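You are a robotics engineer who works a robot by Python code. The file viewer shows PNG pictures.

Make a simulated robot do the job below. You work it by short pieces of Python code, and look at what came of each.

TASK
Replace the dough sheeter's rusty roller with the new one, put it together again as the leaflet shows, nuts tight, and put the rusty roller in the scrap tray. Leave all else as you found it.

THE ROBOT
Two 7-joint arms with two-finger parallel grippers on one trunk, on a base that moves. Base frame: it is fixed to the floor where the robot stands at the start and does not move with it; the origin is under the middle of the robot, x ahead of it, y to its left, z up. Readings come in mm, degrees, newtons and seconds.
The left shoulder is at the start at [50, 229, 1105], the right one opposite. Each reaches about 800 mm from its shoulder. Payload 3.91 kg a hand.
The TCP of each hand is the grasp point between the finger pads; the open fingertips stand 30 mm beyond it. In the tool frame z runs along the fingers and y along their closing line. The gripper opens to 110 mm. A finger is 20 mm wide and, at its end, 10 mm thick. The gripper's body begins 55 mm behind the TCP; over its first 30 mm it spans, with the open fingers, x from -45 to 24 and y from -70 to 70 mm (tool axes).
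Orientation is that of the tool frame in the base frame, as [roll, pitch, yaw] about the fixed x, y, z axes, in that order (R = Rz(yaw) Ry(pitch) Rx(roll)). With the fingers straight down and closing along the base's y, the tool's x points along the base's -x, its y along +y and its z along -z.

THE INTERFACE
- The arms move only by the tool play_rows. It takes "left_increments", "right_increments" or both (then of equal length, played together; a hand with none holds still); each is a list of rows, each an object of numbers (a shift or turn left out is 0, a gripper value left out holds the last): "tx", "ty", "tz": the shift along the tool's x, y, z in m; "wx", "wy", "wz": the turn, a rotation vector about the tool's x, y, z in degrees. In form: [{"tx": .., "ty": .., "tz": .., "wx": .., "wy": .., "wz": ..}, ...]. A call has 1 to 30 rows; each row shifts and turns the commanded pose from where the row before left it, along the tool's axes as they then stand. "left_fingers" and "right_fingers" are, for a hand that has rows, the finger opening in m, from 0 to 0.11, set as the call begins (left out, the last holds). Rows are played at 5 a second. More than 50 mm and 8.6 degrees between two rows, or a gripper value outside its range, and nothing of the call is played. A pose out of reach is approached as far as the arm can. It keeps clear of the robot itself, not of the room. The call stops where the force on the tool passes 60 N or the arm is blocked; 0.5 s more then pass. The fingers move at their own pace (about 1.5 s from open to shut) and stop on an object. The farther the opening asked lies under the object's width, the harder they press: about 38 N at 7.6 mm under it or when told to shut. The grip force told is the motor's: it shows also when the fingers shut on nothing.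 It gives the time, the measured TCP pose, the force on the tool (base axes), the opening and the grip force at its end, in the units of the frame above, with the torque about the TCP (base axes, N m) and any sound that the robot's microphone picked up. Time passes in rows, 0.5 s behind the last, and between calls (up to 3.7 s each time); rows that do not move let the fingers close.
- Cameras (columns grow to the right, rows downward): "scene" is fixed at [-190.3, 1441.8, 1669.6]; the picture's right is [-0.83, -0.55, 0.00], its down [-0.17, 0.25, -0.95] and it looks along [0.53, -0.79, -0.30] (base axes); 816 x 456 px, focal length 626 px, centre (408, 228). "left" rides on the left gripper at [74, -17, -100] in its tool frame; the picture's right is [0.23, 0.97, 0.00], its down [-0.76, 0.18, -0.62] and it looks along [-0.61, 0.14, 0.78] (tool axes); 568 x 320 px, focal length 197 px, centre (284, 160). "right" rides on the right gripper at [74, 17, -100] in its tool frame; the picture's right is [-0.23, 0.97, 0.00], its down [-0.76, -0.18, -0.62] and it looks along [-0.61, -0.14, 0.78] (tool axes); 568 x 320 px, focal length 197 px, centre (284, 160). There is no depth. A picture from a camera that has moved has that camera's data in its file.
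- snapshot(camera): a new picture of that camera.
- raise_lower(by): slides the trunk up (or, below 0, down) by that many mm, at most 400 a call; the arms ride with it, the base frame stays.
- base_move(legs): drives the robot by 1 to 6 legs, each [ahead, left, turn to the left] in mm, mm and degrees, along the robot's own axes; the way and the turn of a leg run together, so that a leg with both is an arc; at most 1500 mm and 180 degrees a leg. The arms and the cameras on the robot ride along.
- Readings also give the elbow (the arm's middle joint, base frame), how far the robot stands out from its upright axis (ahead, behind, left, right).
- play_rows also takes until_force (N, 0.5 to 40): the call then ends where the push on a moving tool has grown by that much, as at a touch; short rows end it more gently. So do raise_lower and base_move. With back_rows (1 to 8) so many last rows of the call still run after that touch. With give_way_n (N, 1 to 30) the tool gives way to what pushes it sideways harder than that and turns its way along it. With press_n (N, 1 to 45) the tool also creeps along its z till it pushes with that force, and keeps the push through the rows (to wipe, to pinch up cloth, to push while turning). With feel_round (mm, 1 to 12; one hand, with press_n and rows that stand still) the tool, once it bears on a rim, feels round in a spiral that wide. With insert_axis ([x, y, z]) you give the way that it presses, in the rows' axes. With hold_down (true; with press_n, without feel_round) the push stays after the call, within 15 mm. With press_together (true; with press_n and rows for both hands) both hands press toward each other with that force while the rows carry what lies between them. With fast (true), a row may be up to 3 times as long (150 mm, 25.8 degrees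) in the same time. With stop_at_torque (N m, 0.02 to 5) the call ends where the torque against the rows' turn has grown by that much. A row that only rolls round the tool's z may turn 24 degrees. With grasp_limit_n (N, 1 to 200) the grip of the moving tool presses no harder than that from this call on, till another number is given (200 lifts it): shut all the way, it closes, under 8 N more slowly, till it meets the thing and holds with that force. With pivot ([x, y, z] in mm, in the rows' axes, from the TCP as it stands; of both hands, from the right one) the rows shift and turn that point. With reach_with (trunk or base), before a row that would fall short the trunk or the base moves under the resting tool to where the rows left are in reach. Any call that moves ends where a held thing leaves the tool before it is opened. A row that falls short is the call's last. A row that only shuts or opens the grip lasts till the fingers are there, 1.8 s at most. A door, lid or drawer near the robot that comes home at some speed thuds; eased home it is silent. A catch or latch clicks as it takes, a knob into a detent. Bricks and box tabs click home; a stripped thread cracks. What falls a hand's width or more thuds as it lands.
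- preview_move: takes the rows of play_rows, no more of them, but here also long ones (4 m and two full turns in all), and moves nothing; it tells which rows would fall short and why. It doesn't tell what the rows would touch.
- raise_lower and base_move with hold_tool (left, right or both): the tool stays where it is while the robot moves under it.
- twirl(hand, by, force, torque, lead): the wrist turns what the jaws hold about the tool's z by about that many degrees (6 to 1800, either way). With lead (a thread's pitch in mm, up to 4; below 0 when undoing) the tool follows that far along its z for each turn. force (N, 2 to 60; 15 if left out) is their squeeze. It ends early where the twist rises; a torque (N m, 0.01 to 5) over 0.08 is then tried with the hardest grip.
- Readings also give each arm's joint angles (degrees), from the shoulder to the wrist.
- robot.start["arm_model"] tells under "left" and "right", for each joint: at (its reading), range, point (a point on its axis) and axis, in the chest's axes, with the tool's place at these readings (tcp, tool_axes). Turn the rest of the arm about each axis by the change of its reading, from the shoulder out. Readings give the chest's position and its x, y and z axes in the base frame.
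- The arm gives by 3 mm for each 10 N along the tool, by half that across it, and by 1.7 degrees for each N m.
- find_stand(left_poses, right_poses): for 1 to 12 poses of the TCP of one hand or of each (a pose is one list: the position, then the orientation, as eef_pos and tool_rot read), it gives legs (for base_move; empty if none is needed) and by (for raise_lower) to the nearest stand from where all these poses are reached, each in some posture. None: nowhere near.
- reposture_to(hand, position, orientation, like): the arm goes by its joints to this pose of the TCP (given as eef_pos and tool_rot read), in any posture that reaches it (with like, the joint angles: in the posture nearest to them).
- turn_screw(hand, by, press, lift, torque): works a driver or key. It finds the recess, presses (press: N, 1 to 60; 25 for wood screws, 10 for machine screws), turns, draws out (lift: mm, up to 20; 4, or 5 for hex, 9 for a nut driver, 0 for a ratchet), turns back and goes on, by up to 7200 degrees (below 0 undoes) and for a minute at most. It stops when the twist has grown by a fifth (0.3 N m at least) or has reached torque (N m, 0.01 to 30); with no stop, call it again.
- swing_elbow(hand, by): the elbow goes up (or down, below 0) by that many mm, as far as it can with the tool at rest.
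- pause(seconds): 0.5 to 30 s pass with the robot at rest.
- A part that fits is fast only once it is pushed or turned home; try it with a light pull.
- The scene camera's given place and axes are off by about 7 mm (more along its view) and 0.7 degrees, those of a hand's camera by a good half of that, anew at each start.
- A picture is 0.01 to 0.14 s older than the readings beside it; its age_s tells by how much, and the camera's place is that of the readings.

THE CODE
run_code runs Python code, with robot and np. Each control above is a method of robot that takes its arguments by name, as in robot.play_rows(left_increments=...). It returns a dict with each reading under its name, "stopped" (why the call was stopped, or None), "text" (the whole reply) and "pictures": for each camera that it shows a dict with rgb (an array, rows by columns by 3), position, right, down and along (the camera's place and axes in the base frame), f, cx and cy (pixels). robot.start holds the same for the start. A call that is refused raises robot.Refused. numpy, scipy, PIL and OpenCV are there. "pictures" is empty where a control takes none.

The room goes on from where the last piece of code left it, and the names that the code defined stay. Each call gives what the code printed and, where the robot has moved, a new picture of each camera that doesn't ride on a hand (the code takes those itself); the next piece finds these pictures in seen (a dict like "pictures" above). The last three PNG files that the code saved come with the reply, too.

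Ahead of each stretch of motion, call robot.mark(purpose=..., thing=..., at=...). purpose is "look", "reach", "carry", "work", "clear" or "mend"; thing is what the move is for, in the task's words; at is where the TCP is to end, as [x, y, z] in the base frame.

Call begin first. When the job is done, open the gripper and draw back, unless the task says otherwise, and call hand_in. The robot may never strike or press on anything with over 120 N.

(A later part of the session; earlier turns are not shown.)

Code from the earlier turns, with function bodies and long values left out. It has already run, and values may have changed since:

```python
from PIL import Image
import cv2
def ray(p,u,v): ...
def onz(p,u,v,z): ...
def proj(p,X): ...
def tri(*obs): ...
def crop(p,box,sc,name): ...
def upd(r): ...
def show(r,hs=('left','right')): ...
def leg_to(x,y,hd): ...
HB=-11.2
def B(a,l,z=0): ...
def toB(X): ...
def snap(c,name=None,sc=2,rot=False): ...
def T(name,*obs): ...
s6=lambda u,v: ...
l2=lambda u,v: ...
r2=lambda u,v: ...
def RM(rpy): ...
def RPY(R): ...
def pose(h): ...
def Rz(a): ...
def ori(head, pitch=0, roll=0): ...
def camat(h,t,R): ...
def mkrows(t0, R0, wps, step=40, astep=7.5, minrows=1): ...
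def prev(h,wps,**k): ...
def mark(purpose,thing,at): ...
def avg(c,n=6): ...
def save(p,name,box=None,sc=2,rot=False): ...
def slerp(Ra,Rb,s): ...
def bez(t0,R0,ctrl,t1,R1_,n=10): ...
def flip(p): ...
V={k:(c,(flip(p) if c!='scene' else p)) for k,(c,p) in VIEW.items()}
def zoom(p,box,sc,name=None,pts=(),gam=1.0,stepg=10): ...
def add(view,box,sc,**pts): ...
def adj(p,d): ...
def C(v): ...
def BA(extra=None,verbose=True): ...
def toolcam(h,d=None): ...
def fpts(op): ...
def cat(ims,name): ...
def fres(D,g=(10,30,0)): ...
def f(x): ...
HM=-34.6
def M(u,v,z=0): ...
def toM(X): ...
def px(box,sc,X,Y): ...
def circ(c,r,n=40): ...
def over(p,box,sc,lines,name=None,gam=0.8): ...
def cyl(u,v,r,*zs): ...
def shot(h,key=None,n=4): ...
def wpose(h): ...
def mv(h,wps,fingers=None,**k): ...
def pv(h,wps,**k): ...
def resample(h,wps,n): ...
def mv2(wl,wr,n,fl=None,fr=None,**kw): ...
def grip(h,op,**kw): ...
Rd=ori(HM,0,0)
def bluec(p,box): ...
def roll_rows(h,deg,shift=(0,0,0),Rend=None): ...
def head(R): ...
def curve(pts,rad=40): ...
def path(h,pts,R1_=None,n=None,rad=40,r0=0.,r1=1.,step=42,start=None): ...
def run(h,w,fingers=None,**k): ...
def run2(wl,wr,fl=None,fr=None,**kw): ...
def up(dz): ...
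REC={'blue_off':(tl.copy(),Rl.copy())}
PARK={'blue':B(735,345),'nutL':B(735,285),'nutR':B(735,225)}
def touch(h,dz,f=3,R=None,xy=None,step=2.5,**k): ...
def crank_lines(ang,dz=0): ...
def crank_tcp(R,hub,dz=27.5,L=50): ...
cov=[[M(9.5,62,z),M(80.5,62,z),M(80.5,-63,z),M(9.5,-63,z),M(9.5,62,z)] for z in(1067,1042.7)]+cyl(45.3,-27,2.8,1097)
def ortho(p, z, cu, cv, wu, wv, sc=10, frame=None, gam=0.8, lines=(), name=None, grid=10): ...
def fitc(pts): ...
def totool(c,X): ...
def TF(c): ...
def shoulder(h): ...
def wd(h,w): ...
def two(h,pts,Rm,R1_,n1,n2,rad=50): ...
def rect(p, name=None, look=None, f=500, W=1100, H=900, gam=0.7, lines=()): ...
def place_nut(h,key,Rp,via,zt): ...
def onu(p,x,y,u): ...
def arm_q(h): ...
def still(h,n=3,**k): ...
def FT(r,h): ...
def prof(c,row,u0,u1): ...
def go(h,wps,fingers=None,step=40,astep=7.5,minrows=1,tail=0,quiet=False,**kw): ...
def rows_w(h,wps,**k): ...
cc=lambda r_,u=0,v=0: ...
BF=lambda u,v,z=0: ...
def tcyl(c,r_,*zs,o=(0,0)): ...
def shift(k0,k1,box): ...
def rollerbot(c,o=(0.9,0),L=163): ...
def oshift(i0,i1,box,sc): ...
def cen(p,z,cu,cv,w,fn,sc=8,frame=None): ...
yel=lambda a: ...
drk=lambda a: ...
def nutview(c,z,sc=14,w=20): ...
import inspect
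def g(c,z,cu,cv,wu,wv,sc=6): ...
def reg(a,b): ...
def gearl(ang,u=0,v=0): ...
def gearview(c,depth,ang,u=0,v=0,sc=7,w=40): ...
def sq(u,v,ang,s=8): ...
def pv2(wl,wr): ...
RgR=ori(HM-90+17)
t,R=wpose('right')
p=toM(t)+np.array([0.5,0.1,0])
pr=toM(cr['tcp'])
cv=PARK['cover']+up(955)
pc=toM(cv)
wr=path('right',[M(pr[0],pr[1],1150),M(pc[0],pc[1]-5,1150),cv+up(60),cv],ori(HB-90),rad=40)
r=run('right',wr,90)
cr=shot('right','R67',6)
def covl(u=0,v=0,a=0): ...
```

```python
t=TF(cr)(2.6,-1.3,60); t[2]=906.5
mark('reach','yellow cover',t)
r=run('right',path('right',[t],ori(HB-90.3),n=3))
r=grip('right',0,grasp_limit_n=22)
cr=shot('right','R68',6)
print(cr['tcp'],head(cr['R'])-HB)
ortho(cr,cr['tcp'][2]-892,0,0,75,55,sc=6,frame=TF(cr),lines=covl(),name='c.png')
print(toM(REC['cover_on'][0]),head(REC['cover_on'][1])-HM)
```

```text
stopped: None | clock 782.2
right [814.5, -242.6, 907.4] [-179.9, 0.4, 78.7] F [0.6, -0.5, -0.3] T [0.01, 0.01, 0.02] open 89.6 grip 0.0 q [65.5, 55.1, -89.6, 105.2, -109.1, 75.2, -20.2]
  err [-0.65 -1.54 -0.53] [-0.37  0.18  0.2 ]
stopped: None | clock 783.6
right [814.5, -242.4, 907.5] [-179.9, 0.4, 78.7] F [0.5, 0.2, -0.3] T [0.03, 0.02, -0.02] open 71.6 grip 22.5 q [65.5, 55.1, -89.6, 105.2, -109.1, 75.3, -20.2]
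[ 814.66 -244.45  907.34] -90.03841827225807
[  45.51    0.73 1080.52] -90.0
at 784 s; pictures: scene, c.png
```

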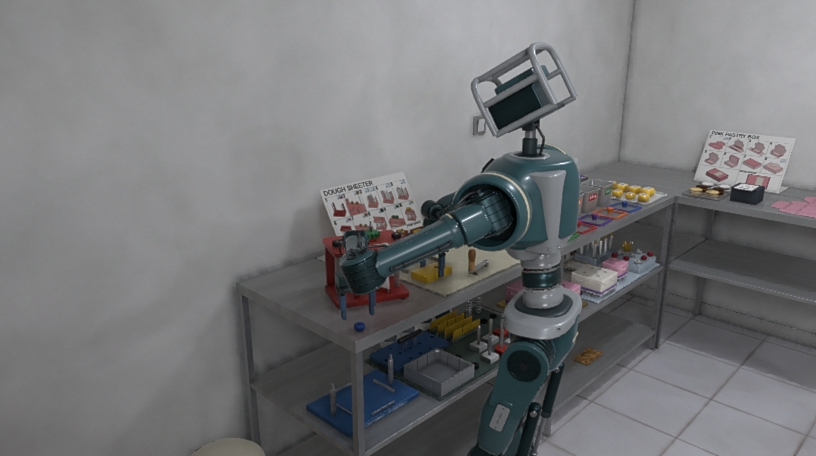

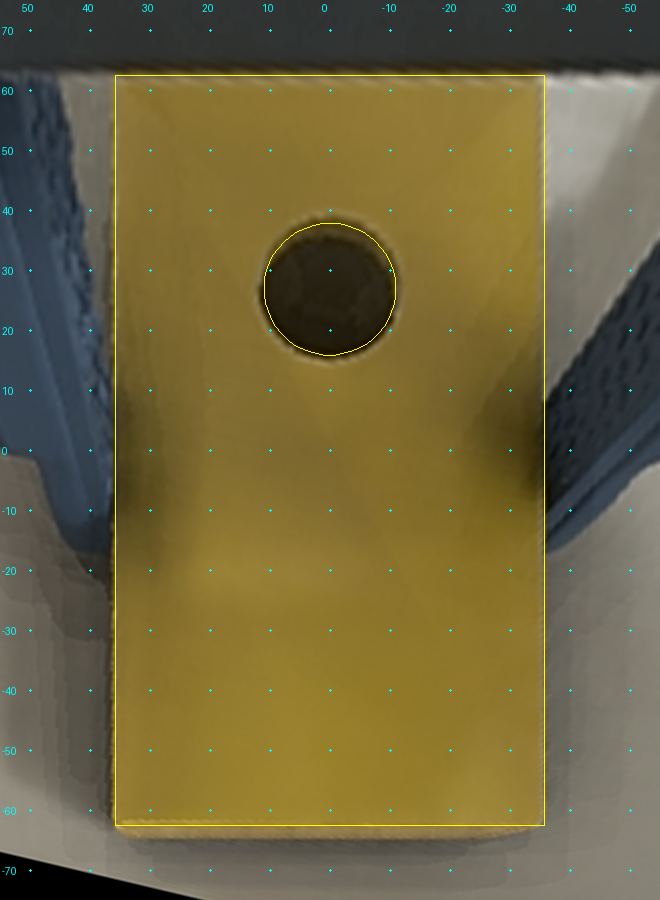

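```python
pr=toM(cr['tcp']); Rc=ori(HM-90)
wr=path('right',[M(pr[0],pr[1],1158),M(45.2,0,1158),M(45.2,0,1143)],Rc,rad=60)
print([np.round(toM(t)) for t,R in wr]); print(wd('right',wr))
pv('right',wr,step=49.5,astep=8.5)
mark('carry','yellow cover',M(45.2,0,1082))
r=run('right',wr)
cr=shot('right','R69',6)
print(toM(cr['tcp']),head(cr['R'])-HM)
Image.fromarray(cr['rgb']).resize((1136,640),Image.BICUBIC).save('b.png')
ortho(cr,15.3,0,0,75,55,sc=6,frame=TF(cr),lines=covl(),name='c.png')
a=C('R63')
print(reg(g(a,1042.5,-36,-15,16,24),g(cr,1042.5,-36,-15,16,24)))
```

```text
[array([  72., -251.,  930.]), array([  72., -251.,  970.]), array([  72., -251., 1010.]), array([  72., -251., 1051.]), array([  72., -251., 1091.]), array([  71., -244., 1131.]), array([  68., -214., 1155.]), array([  64., -174., 1158.]), array([  59., -134., 1158.]), array([  55.,  -93., 1158.]), array([  51.,  -53., 1158.]), array([  47.,  -13., 1156.]), array([  45.,    0., 1143.])]
[393, 381, 372, 367, 367, 374, 395, 419, 445, 473, 503, 534, 542]
13 rows: every row is in reach
stopped: None | clock 786.6
right [936.5, -21.9, 1145.4] [-179.9, -0.3, 55.3] F [-0.5, 0.0, -1.3] T [-0.03, -0.01, -0.01] open 71.5 grip 22.7 q [93.4, 10.6, -81.0, 62.0, -91.5, 99.8, 2.0]
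  err [ 1.47 -0.84  2.24] [ 0.3  -0.09 -0.1 ]
[  44.28    0.29 1144.38] -90.10905103208256
(np.float32(-0.20283037), np.float32(1.1224036), 0.4925603282007234)
at 787 s; pictures: scene, b.png, c.png
```

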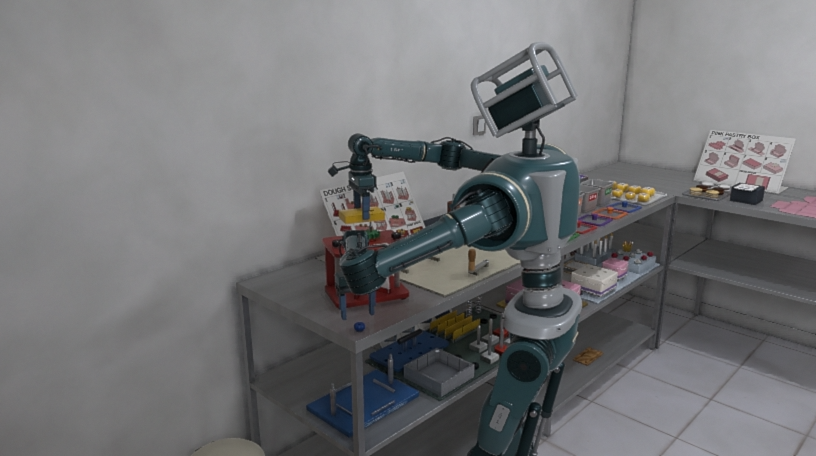

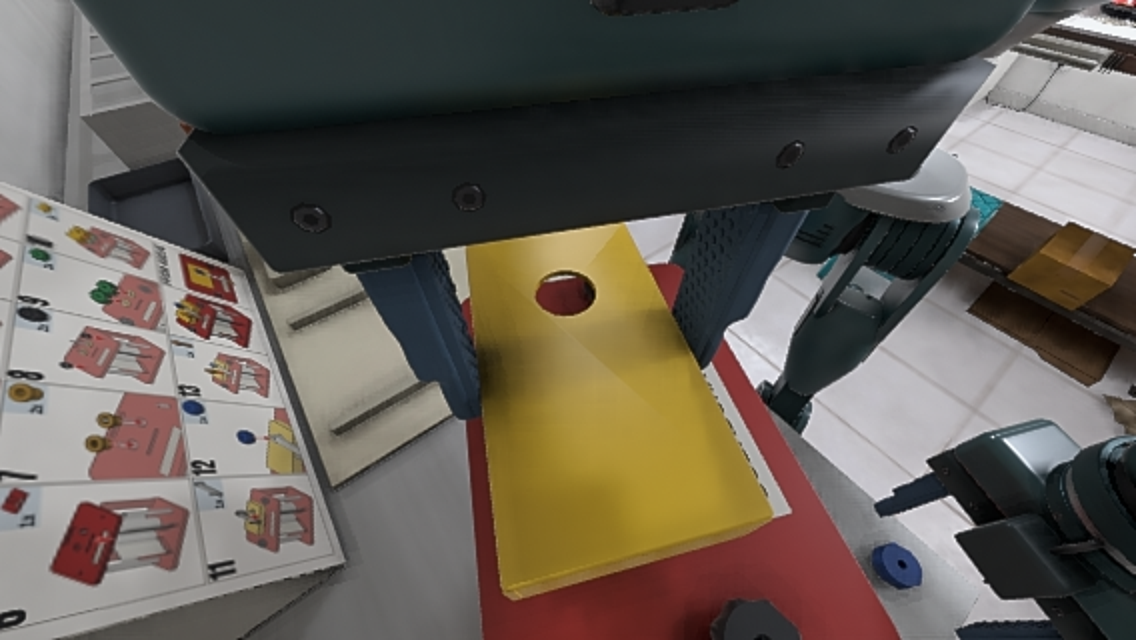

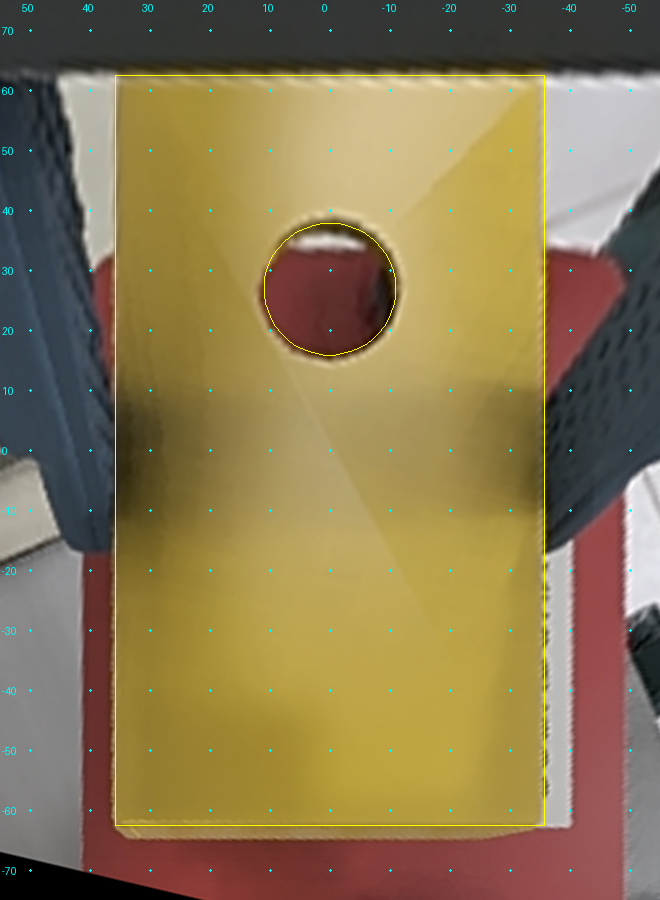

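```python
ims=[]
for k in ['R63','R64','R69']:
    ims.append(ortho(C(k),1042.5,-50,45,20,18,sc=10,grid=5))
cat(ims,'a.png')
ims=[]
for k in ['R63','R64','R69']:
    ims.append(ortho(C(k),1042.5,95,10,15,18,sc=10,grid=5))
cat(ims,'b.png')
ortho(cr,1061,0,94.7,16,16,sc=14,gam=.6,lines=[cc(3.5,0,94.7)],grid=5,name='c.png')
```

```text
at 787 s; pictures: a.png, b.png, c.png
```

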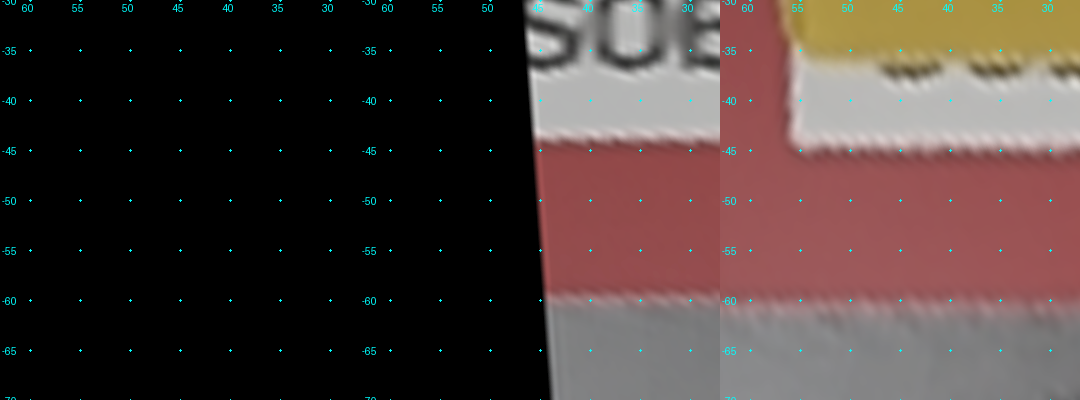

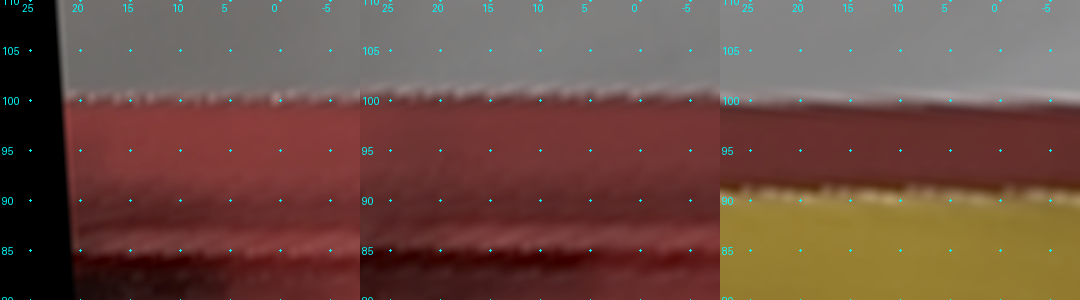

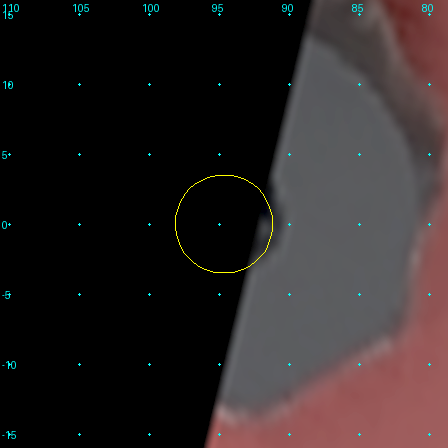

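```python
r=mv('right',[(M(45.1,0,1078),Rc)],step=4.8,until_force=4)
print(FT(r,'right'))
cr=shot('right','R70',6)
print(toM(cr['tcp']),head(cr['R'])-HM)
Image.fromarray(cr['rgb']).resize((1136,640),Image.BICUBIC).save('b.png')
ortho(cr,15.3,0,0,75,55,sc=6,frame=TF(cr),lines=covl(),name='c.png')
```

```text
stopped: stopped in row 14 (right hand): the force on the tool changed by as much as was asked; the commanded pose now lies on the row's line, as far along as the tool got | clock 790.2
right [935.9, -21.6, 1080.7] [180.0, 0.0, 55.5] F [-0.5, 3.4, 1.1] T [0.04, 0.29, 0.01] open 71.5 grip 21.9 q [87.7, 11.4, -83.8, 63.5, -94.5, 94.1, 2.2]
  err [-1.11  1.    1.68] [-0.  -0.   0.1]
(array([-2.34,  2.51,  1.1 ]), array([-0.13,  0.26,  0.01]))
[  45.75    0.45 1080.39] -89.94165191711289
at 790 s; pictures: scene, b.png, c.png
```

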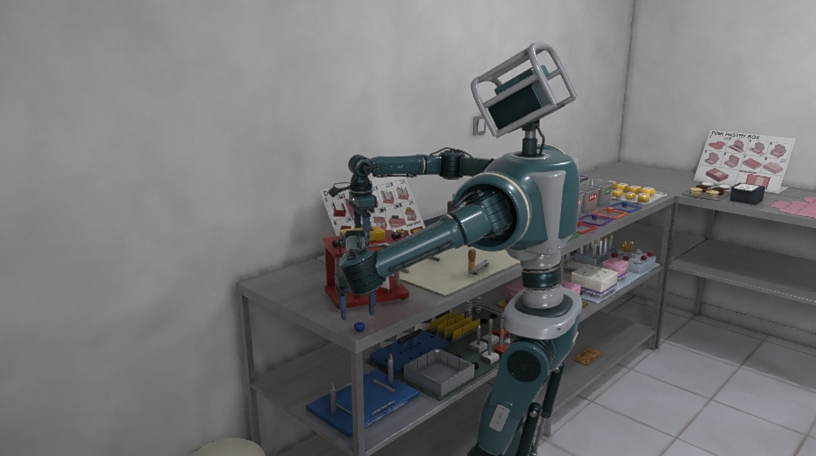

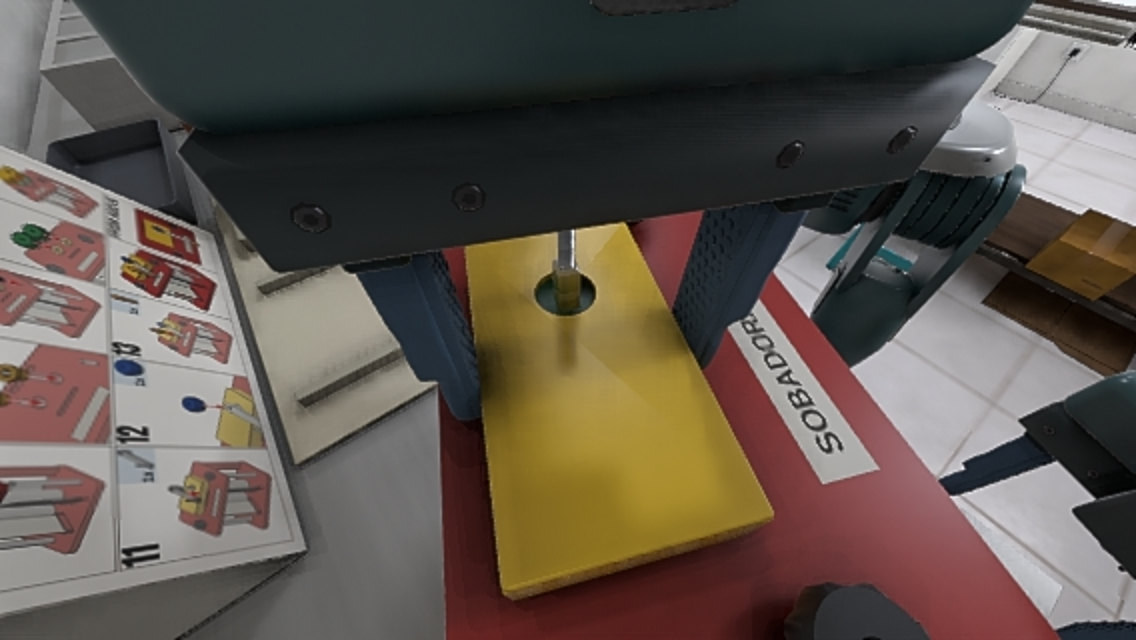

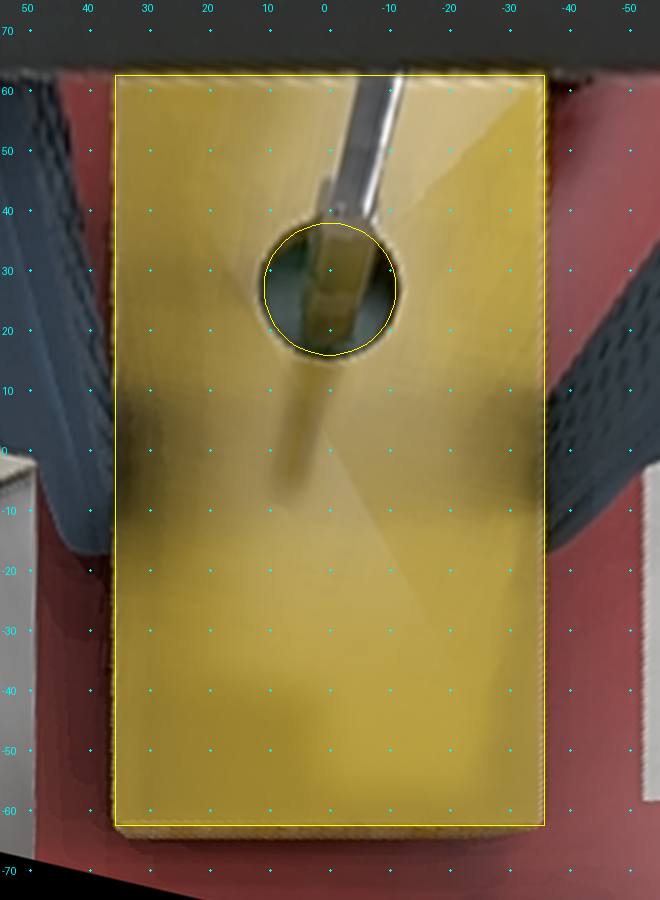

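```python
mark('clear','yellow cover',cr['tcp']+up(65))
r=grip('right',86)
cr=shot('right','R71',6)
ortho(cr,1066.5,45,0,55,75,sc=6,gam=.7,name='a.png',lines=[[(9.5,-62.5),(9.5,62.5),(80.9,62.5),(80.9,-62.5),(9.5,-62.5)],cc(11,45.2,-26.8)])
pr=toM(cr['tcp']); ck=PARK['crank']+up(952); pc=toM(ck)
print(REC['crank_park'][0],head(REC['crank_park'][1])-HB,RPY(REC['crank_park'][1]))
wr=path('right',[M(pr[0],pr[1],1155),M(52,-250,1155),ck+up(110),ck],ori(HB-80),rad=45)
print([np.round(toM(t)) for t,R in wr]); print(wd('right',wr))
pv('right',wr,step=49.5,astep=8.5)
mark('reach','crank',ck)
r=run('right',wr)
cr=shot('right','R72',6)
print(cr['tcp'],head(cr['R'])-HB)
Image.fromarray(cr['rgb']).resize((1136,640),Image.BICUBIC).save('b.png')
ortho(cr,cr['tcp'][2]-883,0,0,75,35,sc=6,frame=TF(cr),lines=[cc(9,50.1,0),[(50,7.6),(-55,7.6)],[(50,-7.6),(-55,-7.6)]],name='c.png')
```

```text
stopped: None | clock 790.9
right [936.7, -23.0, 1082.8] [180.0, 0.1, 55.5] F [0.3, -0.8, -0.4] T [0.0, -0.02, 0.02] open 86.2 grip 0.0 q [87.8, 11.5, -83.8, 63.4, -94.5, 94.2, 2.0]
[ 704.8  -376.42  906.17] -79.89999999999999 [180.    0.   88.9]
[array([  47.,    1., 1104.]), array([  47.,   -7., 1142.]), array([  48.,  -43., 1155.]), array([  49.,  -83., 1155.]), array([  50., -123., 1155.]), array([  50., -163., 1155.]), array([  51., -203., 1155.]), array([  52., -243., 1151.]), array([  53., -280., 1138.]), array([  54., -315., 1119.]), array([  55., -350., 1100.]), array([  56., -385., 1081.]), array([  56., -412., 1052.]), array([  57., -420., 1014.]), array([  57., -420.,  974.]), array([  57., -420.,  952.])]
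[541, 538, 509, 477, 446, 417, 390, 364, 340, 320, 304, 292, 287, 291, 302, 309]
16 rows: every row is in reach
stopped: None | clock 794.6
right [704.3, -374.1, 951.6] [-179.9, 0.1, 88.5] F [1.0, 0.4, -0.1] T [0.0, -0.04, -0.03] open 86.2 grip 0.0 q [62.5, 90.2, -88.9, 127.0, -106.6, 69.2, -42.8]
  err [-0.85  1.08 -0.87] [-0.1  0.1 -0.3]
[ 704.64 -376.41  949.46] -80.26342390020177
at 795 s; pictures: scene, a.png, b.png, c.png
```

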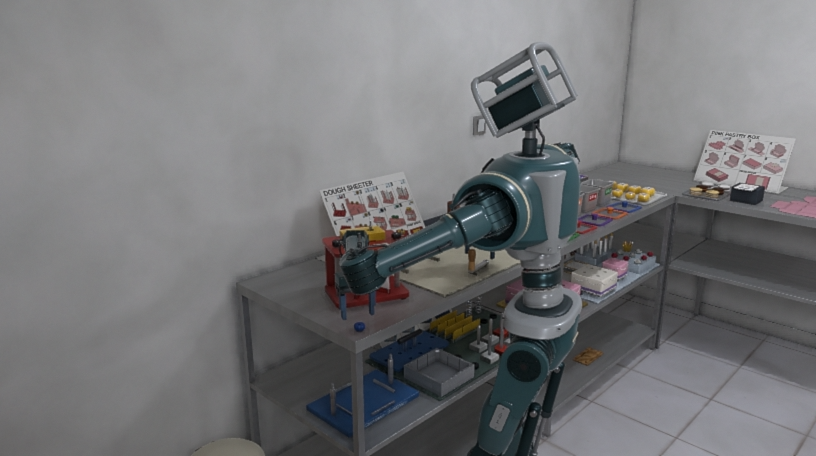

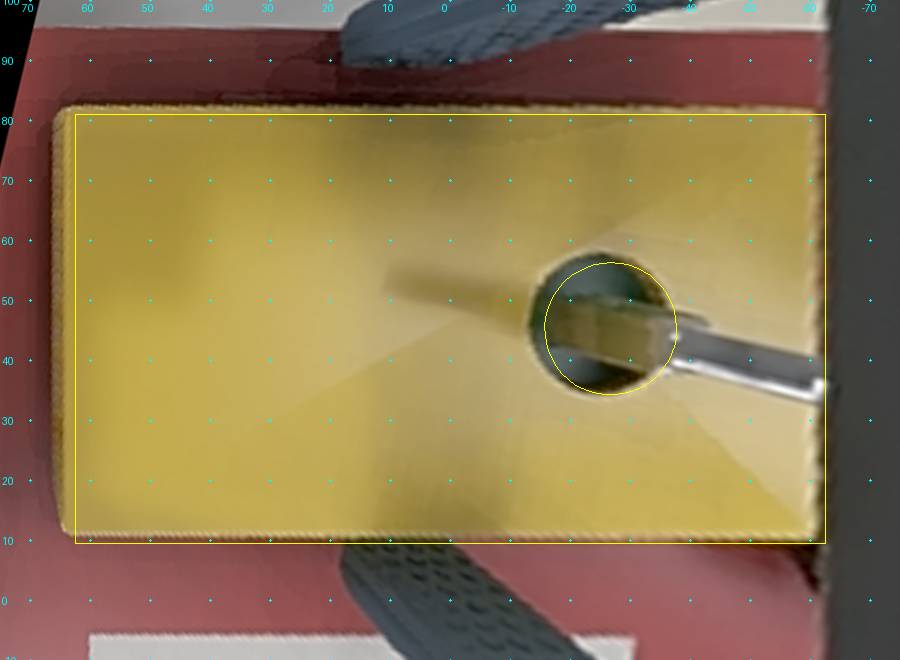

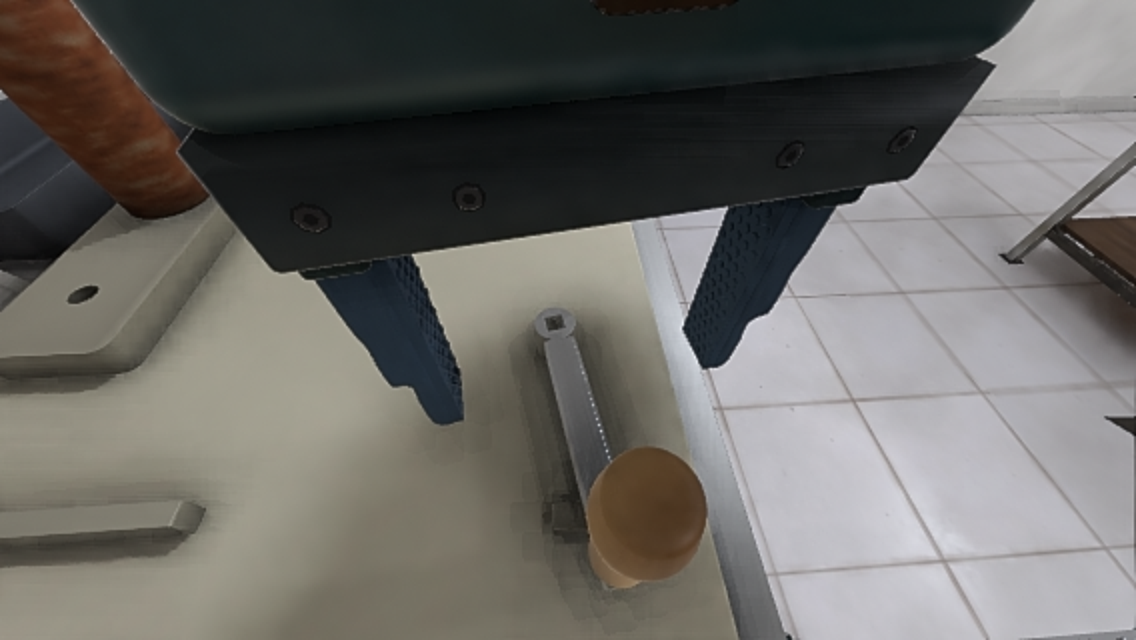

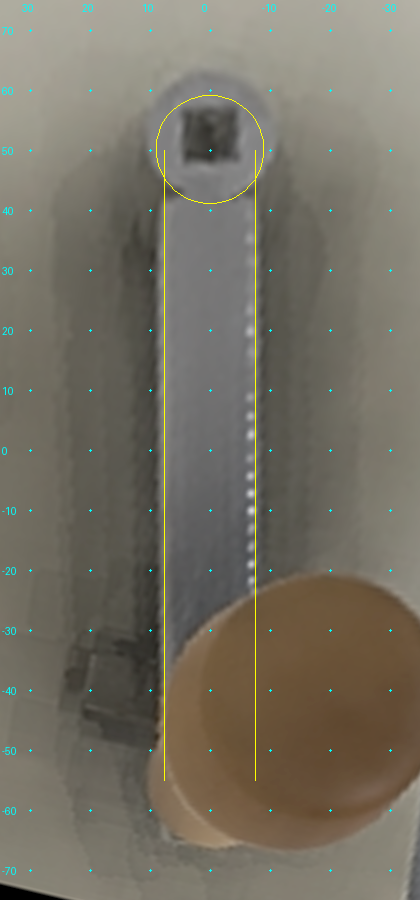

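```python
t=TF(cr)(-0.7,0.1,45); t[2]=906.0
mark('reach','crank',t)
r=run('right',path('right',[t],ori(HB-80.2),n=5),32)
r=grip('right',0,grasp_limit_n=45)
cr=shot('right','R73',6)
print(cr['tcp'],head(cr['R'])-HB)
def crv(c,d=18): return ortho(c,d,5,0,65,25,sc=7,frame=TF(c),lines=[cc(10,50.1,0),sq(50.1,0,0,8.6),[(50,7.6),(-55,7.6)],[(50,-7.6),(-55,-7.6)]])
for k in ['R9','R10','R11','R12','R13','R14','R15','R16','R17']:
    q=V[k][1]
    if 'tcp' in q: print(k,toM(q['tcp']),round(head(q['R'])-HM,1))
cat([crv(cr)],'c.png')
```

```text
stopped: None | clock 796.1
right [705.7, -372.8, 907.7] [179.8, -0.2, 89.0] F [0.3, 1.2, -0.5] T [-0.01, 0.0, 0.0] open 51.5 grip 0.1 q [57.8, 86.2, -92.0, 122.7, -112.0, 62.8, -41.2]
  err [ 1.32  0.63 -0.44] [ 0.2 -0.2  0.4]
stopped: None | clock 797.0
right [705.7, -373.0, 907.7] [179.8, -0.2, 89.0] F [-0.6, 0.5, -0.4] T [-0.07, -0.01, 0.02] open 15.2 grip 38.0 q [57.7, 86.2, -91.9, 122.6, -111.9, 62.7, -41.3]
[ 706.75 -374.66  907.58] -79.81760504055329
R9 [ -72.99  -36.64 1105.79] 39.0
R10 [  -3.01  -30.47 1175.56] 3.8
R11 [  -5.51  -28.02 1095.86] 1.9
R12 [  -6.62  -28.42 1095.99] 1.9
R13 [  -3.55  -28.04 1099.63] 1.5
R14 [  -5.17  -27.33 1153.55] 1.5
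R15 [  56.75 -420.94  919.57] -56.4
R16 [  56.19 -421.65  906.17] -56.5
R17 [  56.32 -421.66  906.16] -56.5
at 797 s; pictures: scene, c.png
```

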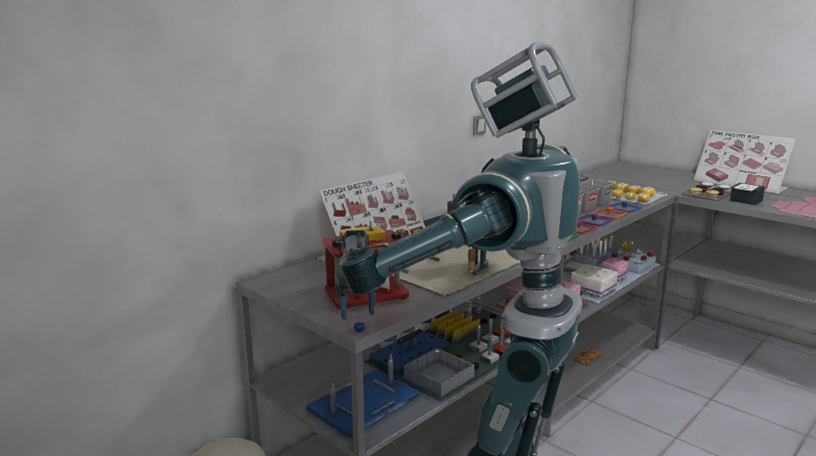

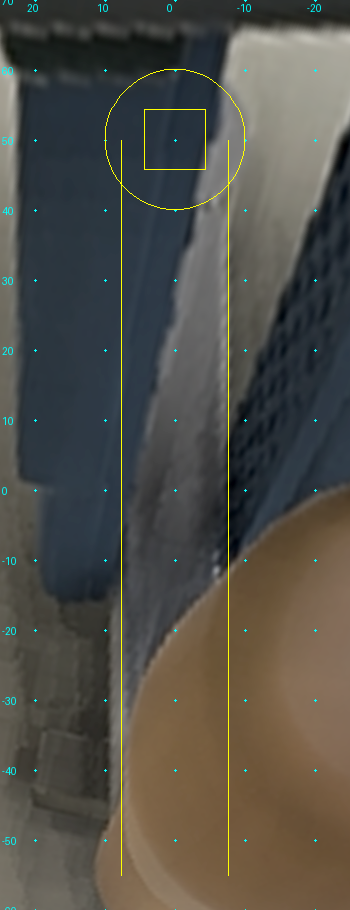

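```python
ims=[]
for k in ['R13','R14','R16','R73']:
    ims.append(zoom(C(k),(250,110,400,320),2,gam=.7,stepg=20))
cat(ims,'a.png')
def hmask(c):
    a=c['rgb'].astype(float); m=(a[...,0]>a[...,2]*1.35)&(a[...,1]>a[...,2]*1.08)&(a[...,1]>a[...,0]*.5)&(a[...,1]<a[...,0]*.85)
    m[:150]=0; m[:,:270]=0; m[:,400:]=0
    n,l,st,ce=cv2.connectedComponentsWithStats(m.astype(np.uint8)); i=1+np.argmax(st[1:,4]); return st[i],ce[i]
for k in ['R11','R13','R14','R15','R16','R17','R73']: print(k,hmask(C(k)))
# hub from the approach picture, in the present tool frame
for z in (886,888,890):
    pass
ortho(C('R72'),C('R72')['tcp'][2]-888,50,0,15,15,sc=16,frame=TF(C('R72')),lines=[cc(10,50.1,0),sq(50.1,0,0,8.6)],grid=5,name='b.png')
```

```text
R11 (array([ 301,  156,   99,  131, 9591], dtype=int32), array([352.39, 223.06]))
R13 (array([  297,   160,   103,   128, 10100], dtype=int32), array([347.75, 222.5 ]))
R14 (array([  297,   152,   103,   136, 10032], dtype=int32), array([347.77, 222.9 ]))
R15 (array([ 298,  162,  102,  124, 9579], dtype=int32), array([347.53, 222.86]))
R16 (array([ 298,  163,  102,  123, 9685], dtype=int32), array([347.42, 222.95]))
R17 (array([ 298,  166,  102,  120, 9535], dtype=int32), array([347.41, 224.88]))
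R73 (array([ 295,  165,  102,  117, 8901], dtype=int32), array([342.14, 221.53]))
at 797 s; pictures: a.png, b.png
```

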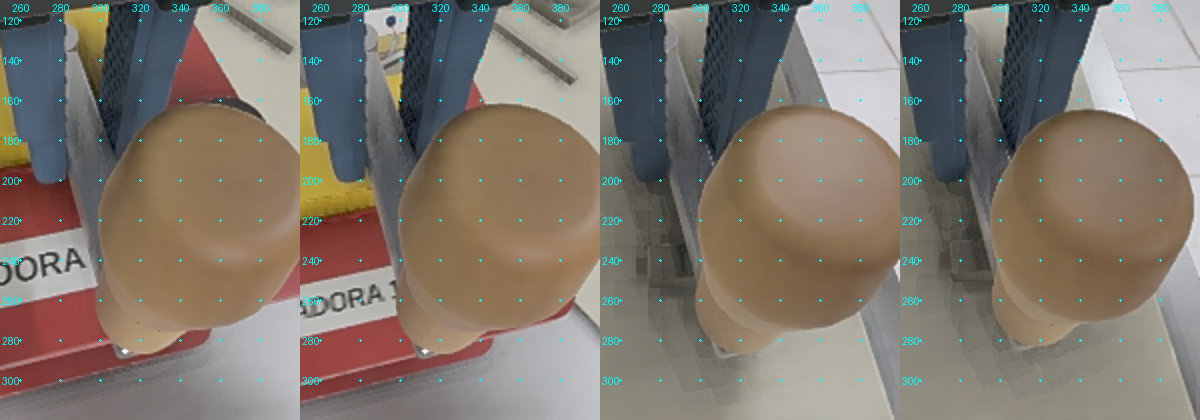

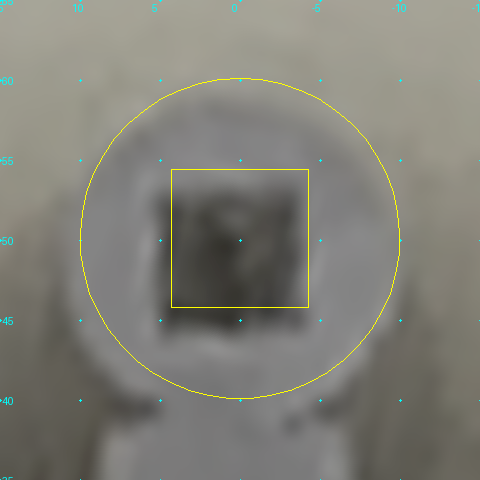

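```python
ims=[]
for k in ['R13','R16','R73']:
    ims.append(zoom(C(k),(275,118,305,148),12,gam=.7,stepg=5))
cat(ims,'a.png')
cl=shot('left','L58',6)
print(cl['tcp'],head(cl['R'])-HM)
cat([nutview(cl,880.5)],'b.png')
print(toM(REC['blue_off'][0]),toM(REC['crank_on'][0]),RPY(REC['crank_on'][1]))
```

```text
[790.41 197.34 933.26] -0.23366297267670433
[  44.48  -25.95 1127.86] [  -3.55  -28.04 1099.63] [-179.9   -0.2  146.9]
at 797 s; pictures: a.png, b.png
```

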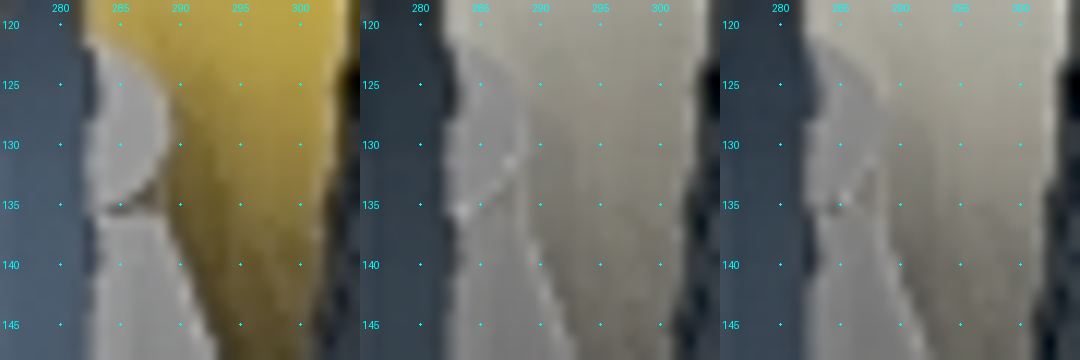

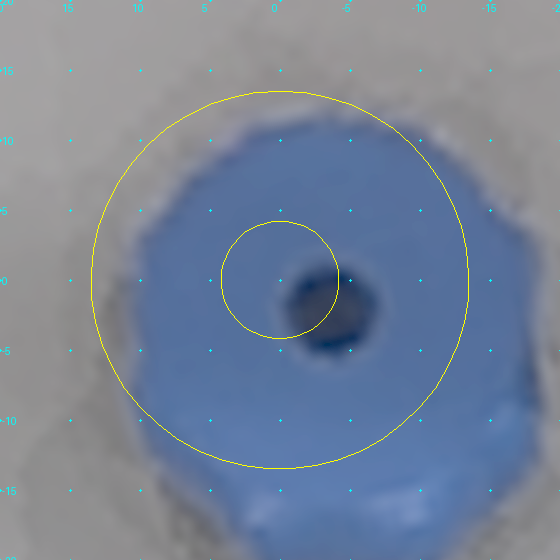

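```python
Rk=ori(HM+1.8); HUB=np.array([-51.1,0,0])
tK=M(45.2,-26.8,0)-Rk@HUB; print(toM(tK))
pr=toM(cr['tcp'])
wr=path('right',[M(pr[0],pr[1],1040),M(20,-230,1160),tK+up(1160),tK+up(1143)],Rk,rad=60,r0=.15,r1=.9,n=16)
tl=TF(cl)(-1.6,-3.7,0); tl[2]=896.3
wl=path('left',[tl],Rd,n=6)
print([np.round(toM(t)) for t,R in wr]); print(wd('right',wr))
if pv2(wl,wr):
    mark('carry','crank',tK+up(1101))
    r=run2(wl,wr,44,None)
    mark('reach','blue nut',tl)
    r=grip('left',0,grasp_limit_n=20)
    cr=shot('right','R74',6); cl=shot('left','L59',6)
    print(toM(cr['tcp']),head(cr['R'])-HM,cl['tcp'])
    cat([nutview(cl,cl['tcp'][2]-16.5)],'b.png')
    cat([zoom(C(k),(250,110,400,320),3,gam=.7,stepg=20) for k in ['R14','R73','R74']],'a.png')
```

```text
[ -5.87 -28.41   0.  ]
[array([  57., -419.,  928.]), array([  57., -419.,  965.]), array([  56., -417., 1002.]), array([  54., -404., 1037.]), array([  49., -380., 1064.]), array([  43., -350., 1084.]), array([  37., -319., 1104.]), array([  31., -288., 1123.]), array([  25., -256., 1141.]), array([  20., -221., 1154.]), array([  14., -185., 1160.]), array([  10., -148., 1160.]), array([   5., -112., 1160.]), array([   0.,  -75., 1160.]), array([  -5.,  -38., 1157.]), array([  -6.,  -28., 1143.])]
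[320, 305, 294, 287, 287, 292, 302, 315, 333, 354, 378, 403, 430, 459, 488, 494]
every row is in reach
stopped: None | clock 800.7
left [786.6, 195.0, 896.8] [-179.9, -0.1, 145.1] F [0.3, 0.3, 0.2] T [0.04, 0.01, -0.02] open 44.0 grip 0.0 q [59.0, 42.2, -81.6, 99.8, 65.4, -81.4, 17.1]
right [876.3, -16.9, 1143.4] [180.0, 0.4, 147.1] F [0.4, 0.2, -1.5] T [-0.01, 0.01, 0.0] open 15.2 grip 38.3 q [94.0, 15.8, -82.8, 79.7, -87.9, 98.9, -77.0]
stopped: None | clock 801.9
left [786.9, 195.1, 896.7] [-179.9, -0.2, 145.4] F [0.4, 0.0, 0.9] T [0.01, 0.0, 0.01] open 30.1 grip 17.9 q [58.9, 42.2, -81.6, 99.6, 65.4, -81.4, 17.3]
[  -5.21  -29.14 1142.05] 1.761390484491649 [787.61 193.35 895.67]
at 802 s; pictures: scene, b.png, a.png
```

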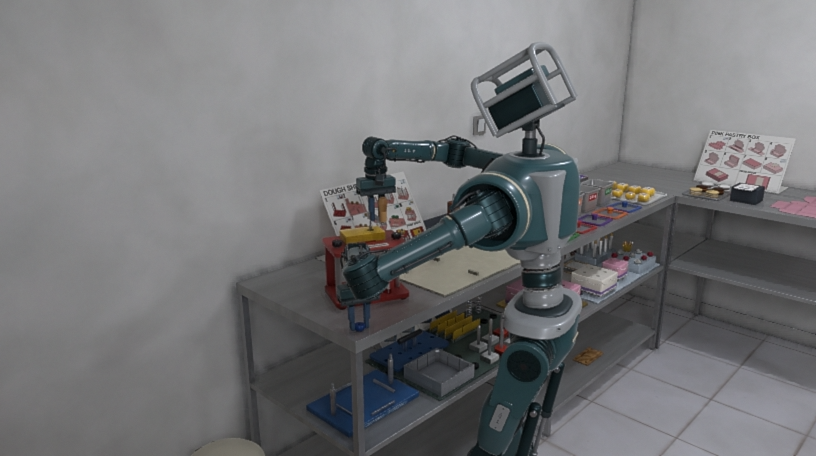

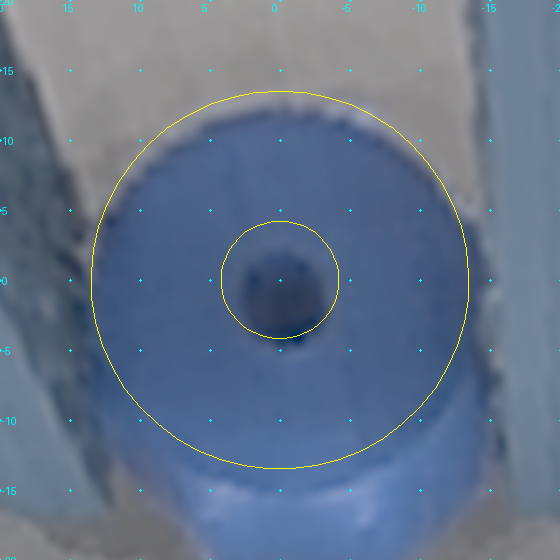

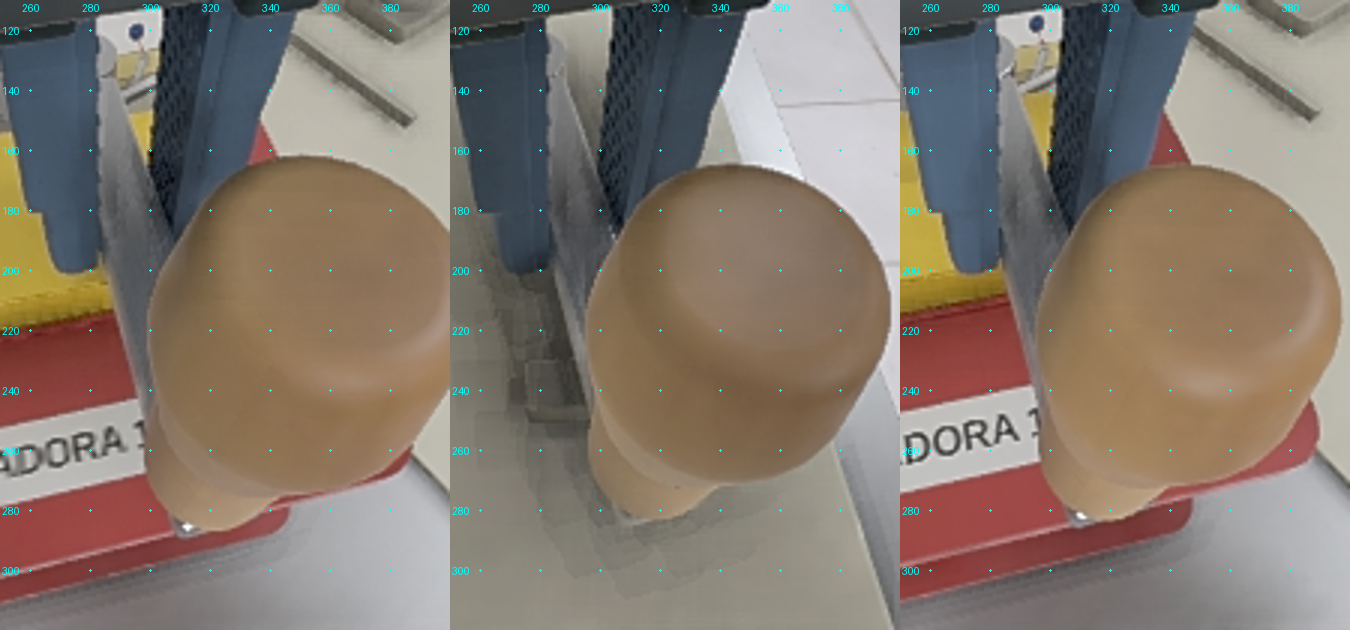

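```python
pl=toM(cl['tcp'])
wl=path('left',[M(pl[0],pl[1],1030),M(-110,150,1150),M(0,165,1165)],Rd,rad=70)
print([np.round(toM(t)) for t,R in wl]); print(wd('left',wl))
pv('left',wl,step=49.5,astep=8.5)
mark('carry','blue nut',M(0,165,1165))
r=run('left',wl)
cl=shot('left','L60',8); cr=shot('right','R75',4)
print(toM(cl['tcp']),toM(cr['tcp']))
Image.fromarray(cl['rgb']).resize((1136,640),Image.BICUBIC).save('a.png')
hb=toM(TF(cr)(51.3,0,39))
print(hb)
q=rect(cl,'b.png',look=M(45,-27,1100),f=2200,W=900,H=800,gam=.8,lines=cyl(45.2,-26.8,2.8,1097.5,1078)+cyl(45.2,-26.8,11,1066.5)+cyl(hb[0],hb[1],10,hb[2],hb[2]+19.5))
```

```text
[array([-199.,   94.,  917.]), array([-199.,   94.,  956.]), array([-197.,   96.,  995.]), array([-187.,  102., 1032.]), array([-171.,  112., 1066.]), array([-150.,  125., 1096.]), array([-126.,  138., 1123.]), array([ -95.,  149., 1145.]), array([ -59.,  157., 1157.]), array([ -21.,  162., 1162.]), array([  -0.,  165., 1165.])]
[416, 403, 396, 402, 419, 444, 474, 508, 544, 580, 600]
11 rows: every row is in reach
stopped: None | clock 804.7
left [989.1, 142.7, 1166.2] [-180.0, 0.3, 145.5] F [-0.6, 0.6, -1.0] T [0.01, 0.02, 0.0] open 30.1 grip 18.0 q [95.1, 3.9, -75.4, 32.5, 80.1, -101.9, -12.1]
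  err [-1.86  2.58  0.17] [-0.17 -0.25  0.1 ]
[  -2.22  165.71 1166.81] [  -6.36  -28.01 1142.36]
[  45.14  -26.5  1103.66]
at 805 s; pictures: scene, a.png, b.png
```

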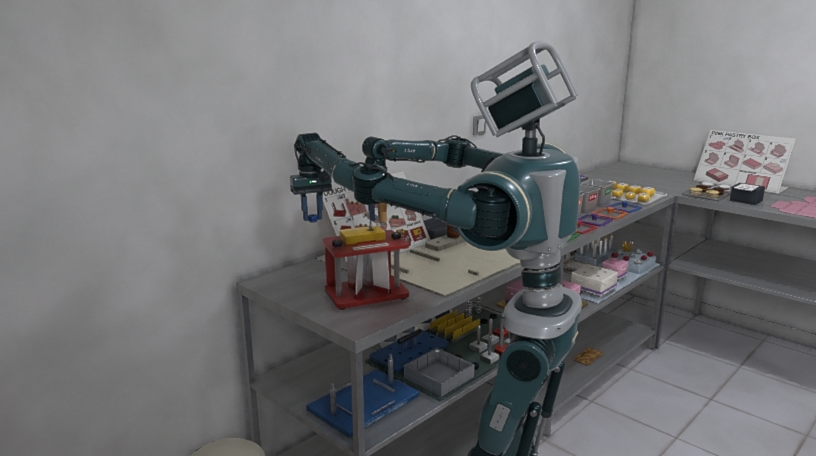

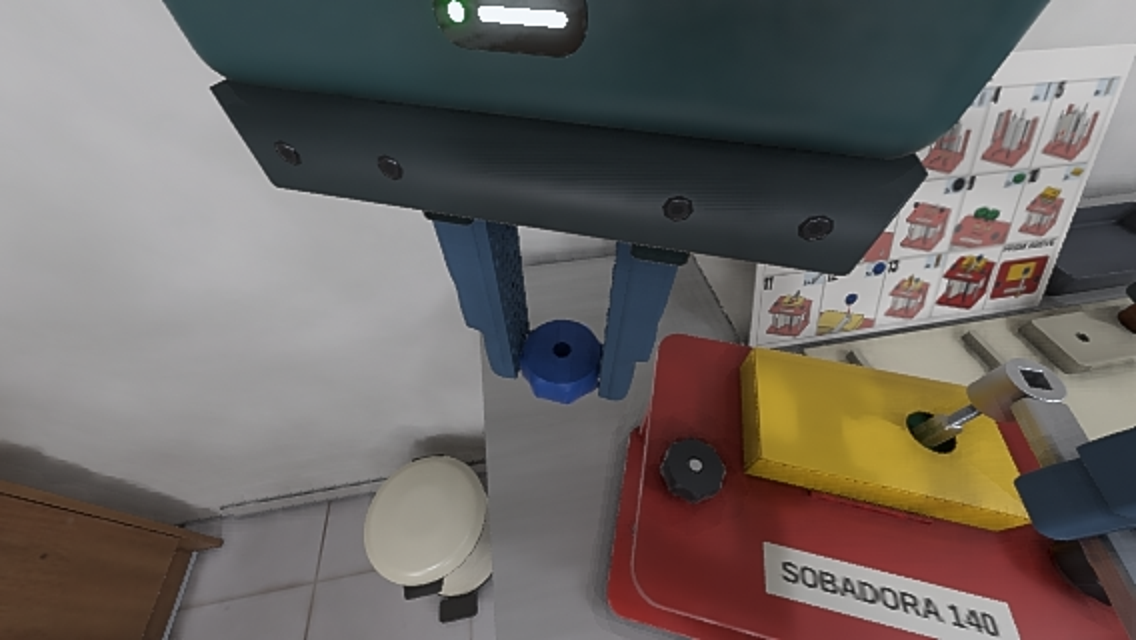

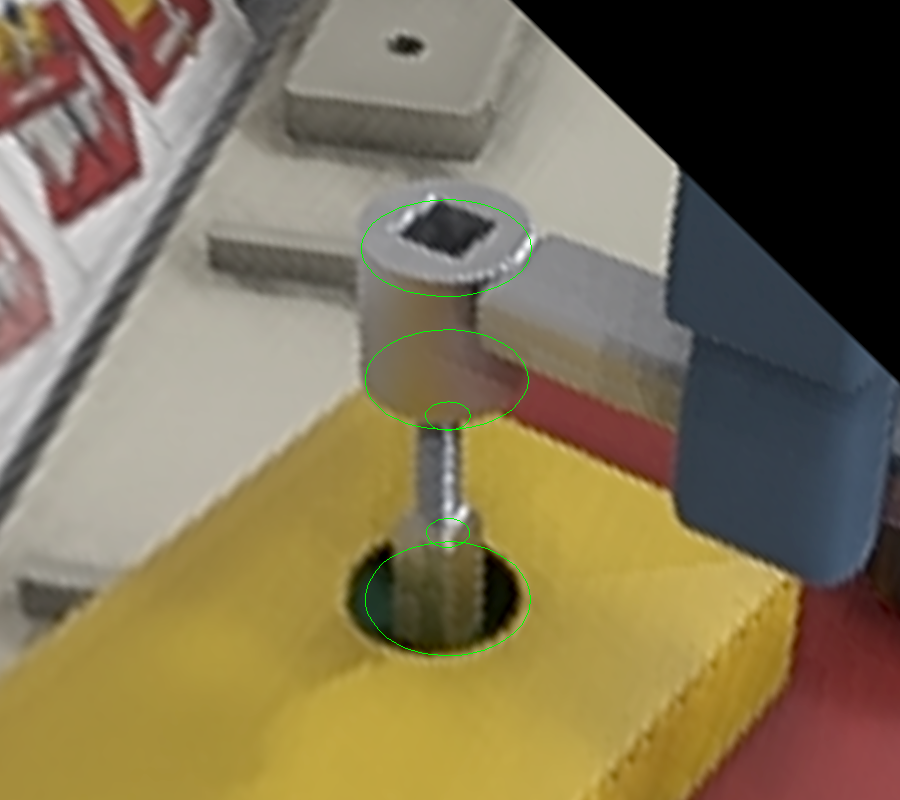

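```python
t,R=wpose('right'); p=toM(t)+np.array([0.6,0.3,0])
mark('carry','crank',M(p[0],p[1],1101))
r=mv('right',[(M(p[0],p[1],1097),Rk)],step=4,until_force=3)
print(FT(r,'right'))
cl=shot('left','L61',8); cr=shot('right','R76',4)
print(toM(cr['tcp']),head(cr['R'])-HM)
hb=toM(TF(cr)(51.3,0,39))
print(hb)
q=rect(cl,'b.png',look=M(45,-27,1090),f=2200,W=900,H=700,gam=.8,lines=cyl(45.2,-26.8,2.8,1097.5)+cyl(45.2,-26.8,11,1066.5)+cyl(45.2,-26.8,10,1081.5))
cat([zoom(C(k),(250,110,400,320),3,gam=.7,stepg=20) for k in ['R13','R75','R76']],'a.png')
```

```text
stopped: stopped in row 12 (right hand): the force on the tool changed by as much as was asked; the commanded pose now lies on the row's line, as far along as the tool got | clock 807.8
right [877.0, -15.9, 1099.2] [179.9, 0.1, 147.2] F [0.2, 0.6, -2.0] T [-0.02, -0.05, -0.01] open 15.2 grip 38.0 q [89.9, 16.5, -85.0, 81.0, -90.9, 94.8, -76.9]
  err [0.14 0.99 1.16] [ 0.03 -0.14  0.  ]
(array([-0.18,  0.61, -2.  ]), array([ 0.01, -0.05, -0.01]))
[  -6.69  -27.95 1099.04] 1.8203461328136683
[  44.62  -26.25 1060.09]
at 808 s; pictures: scene, b.png, a.png
```

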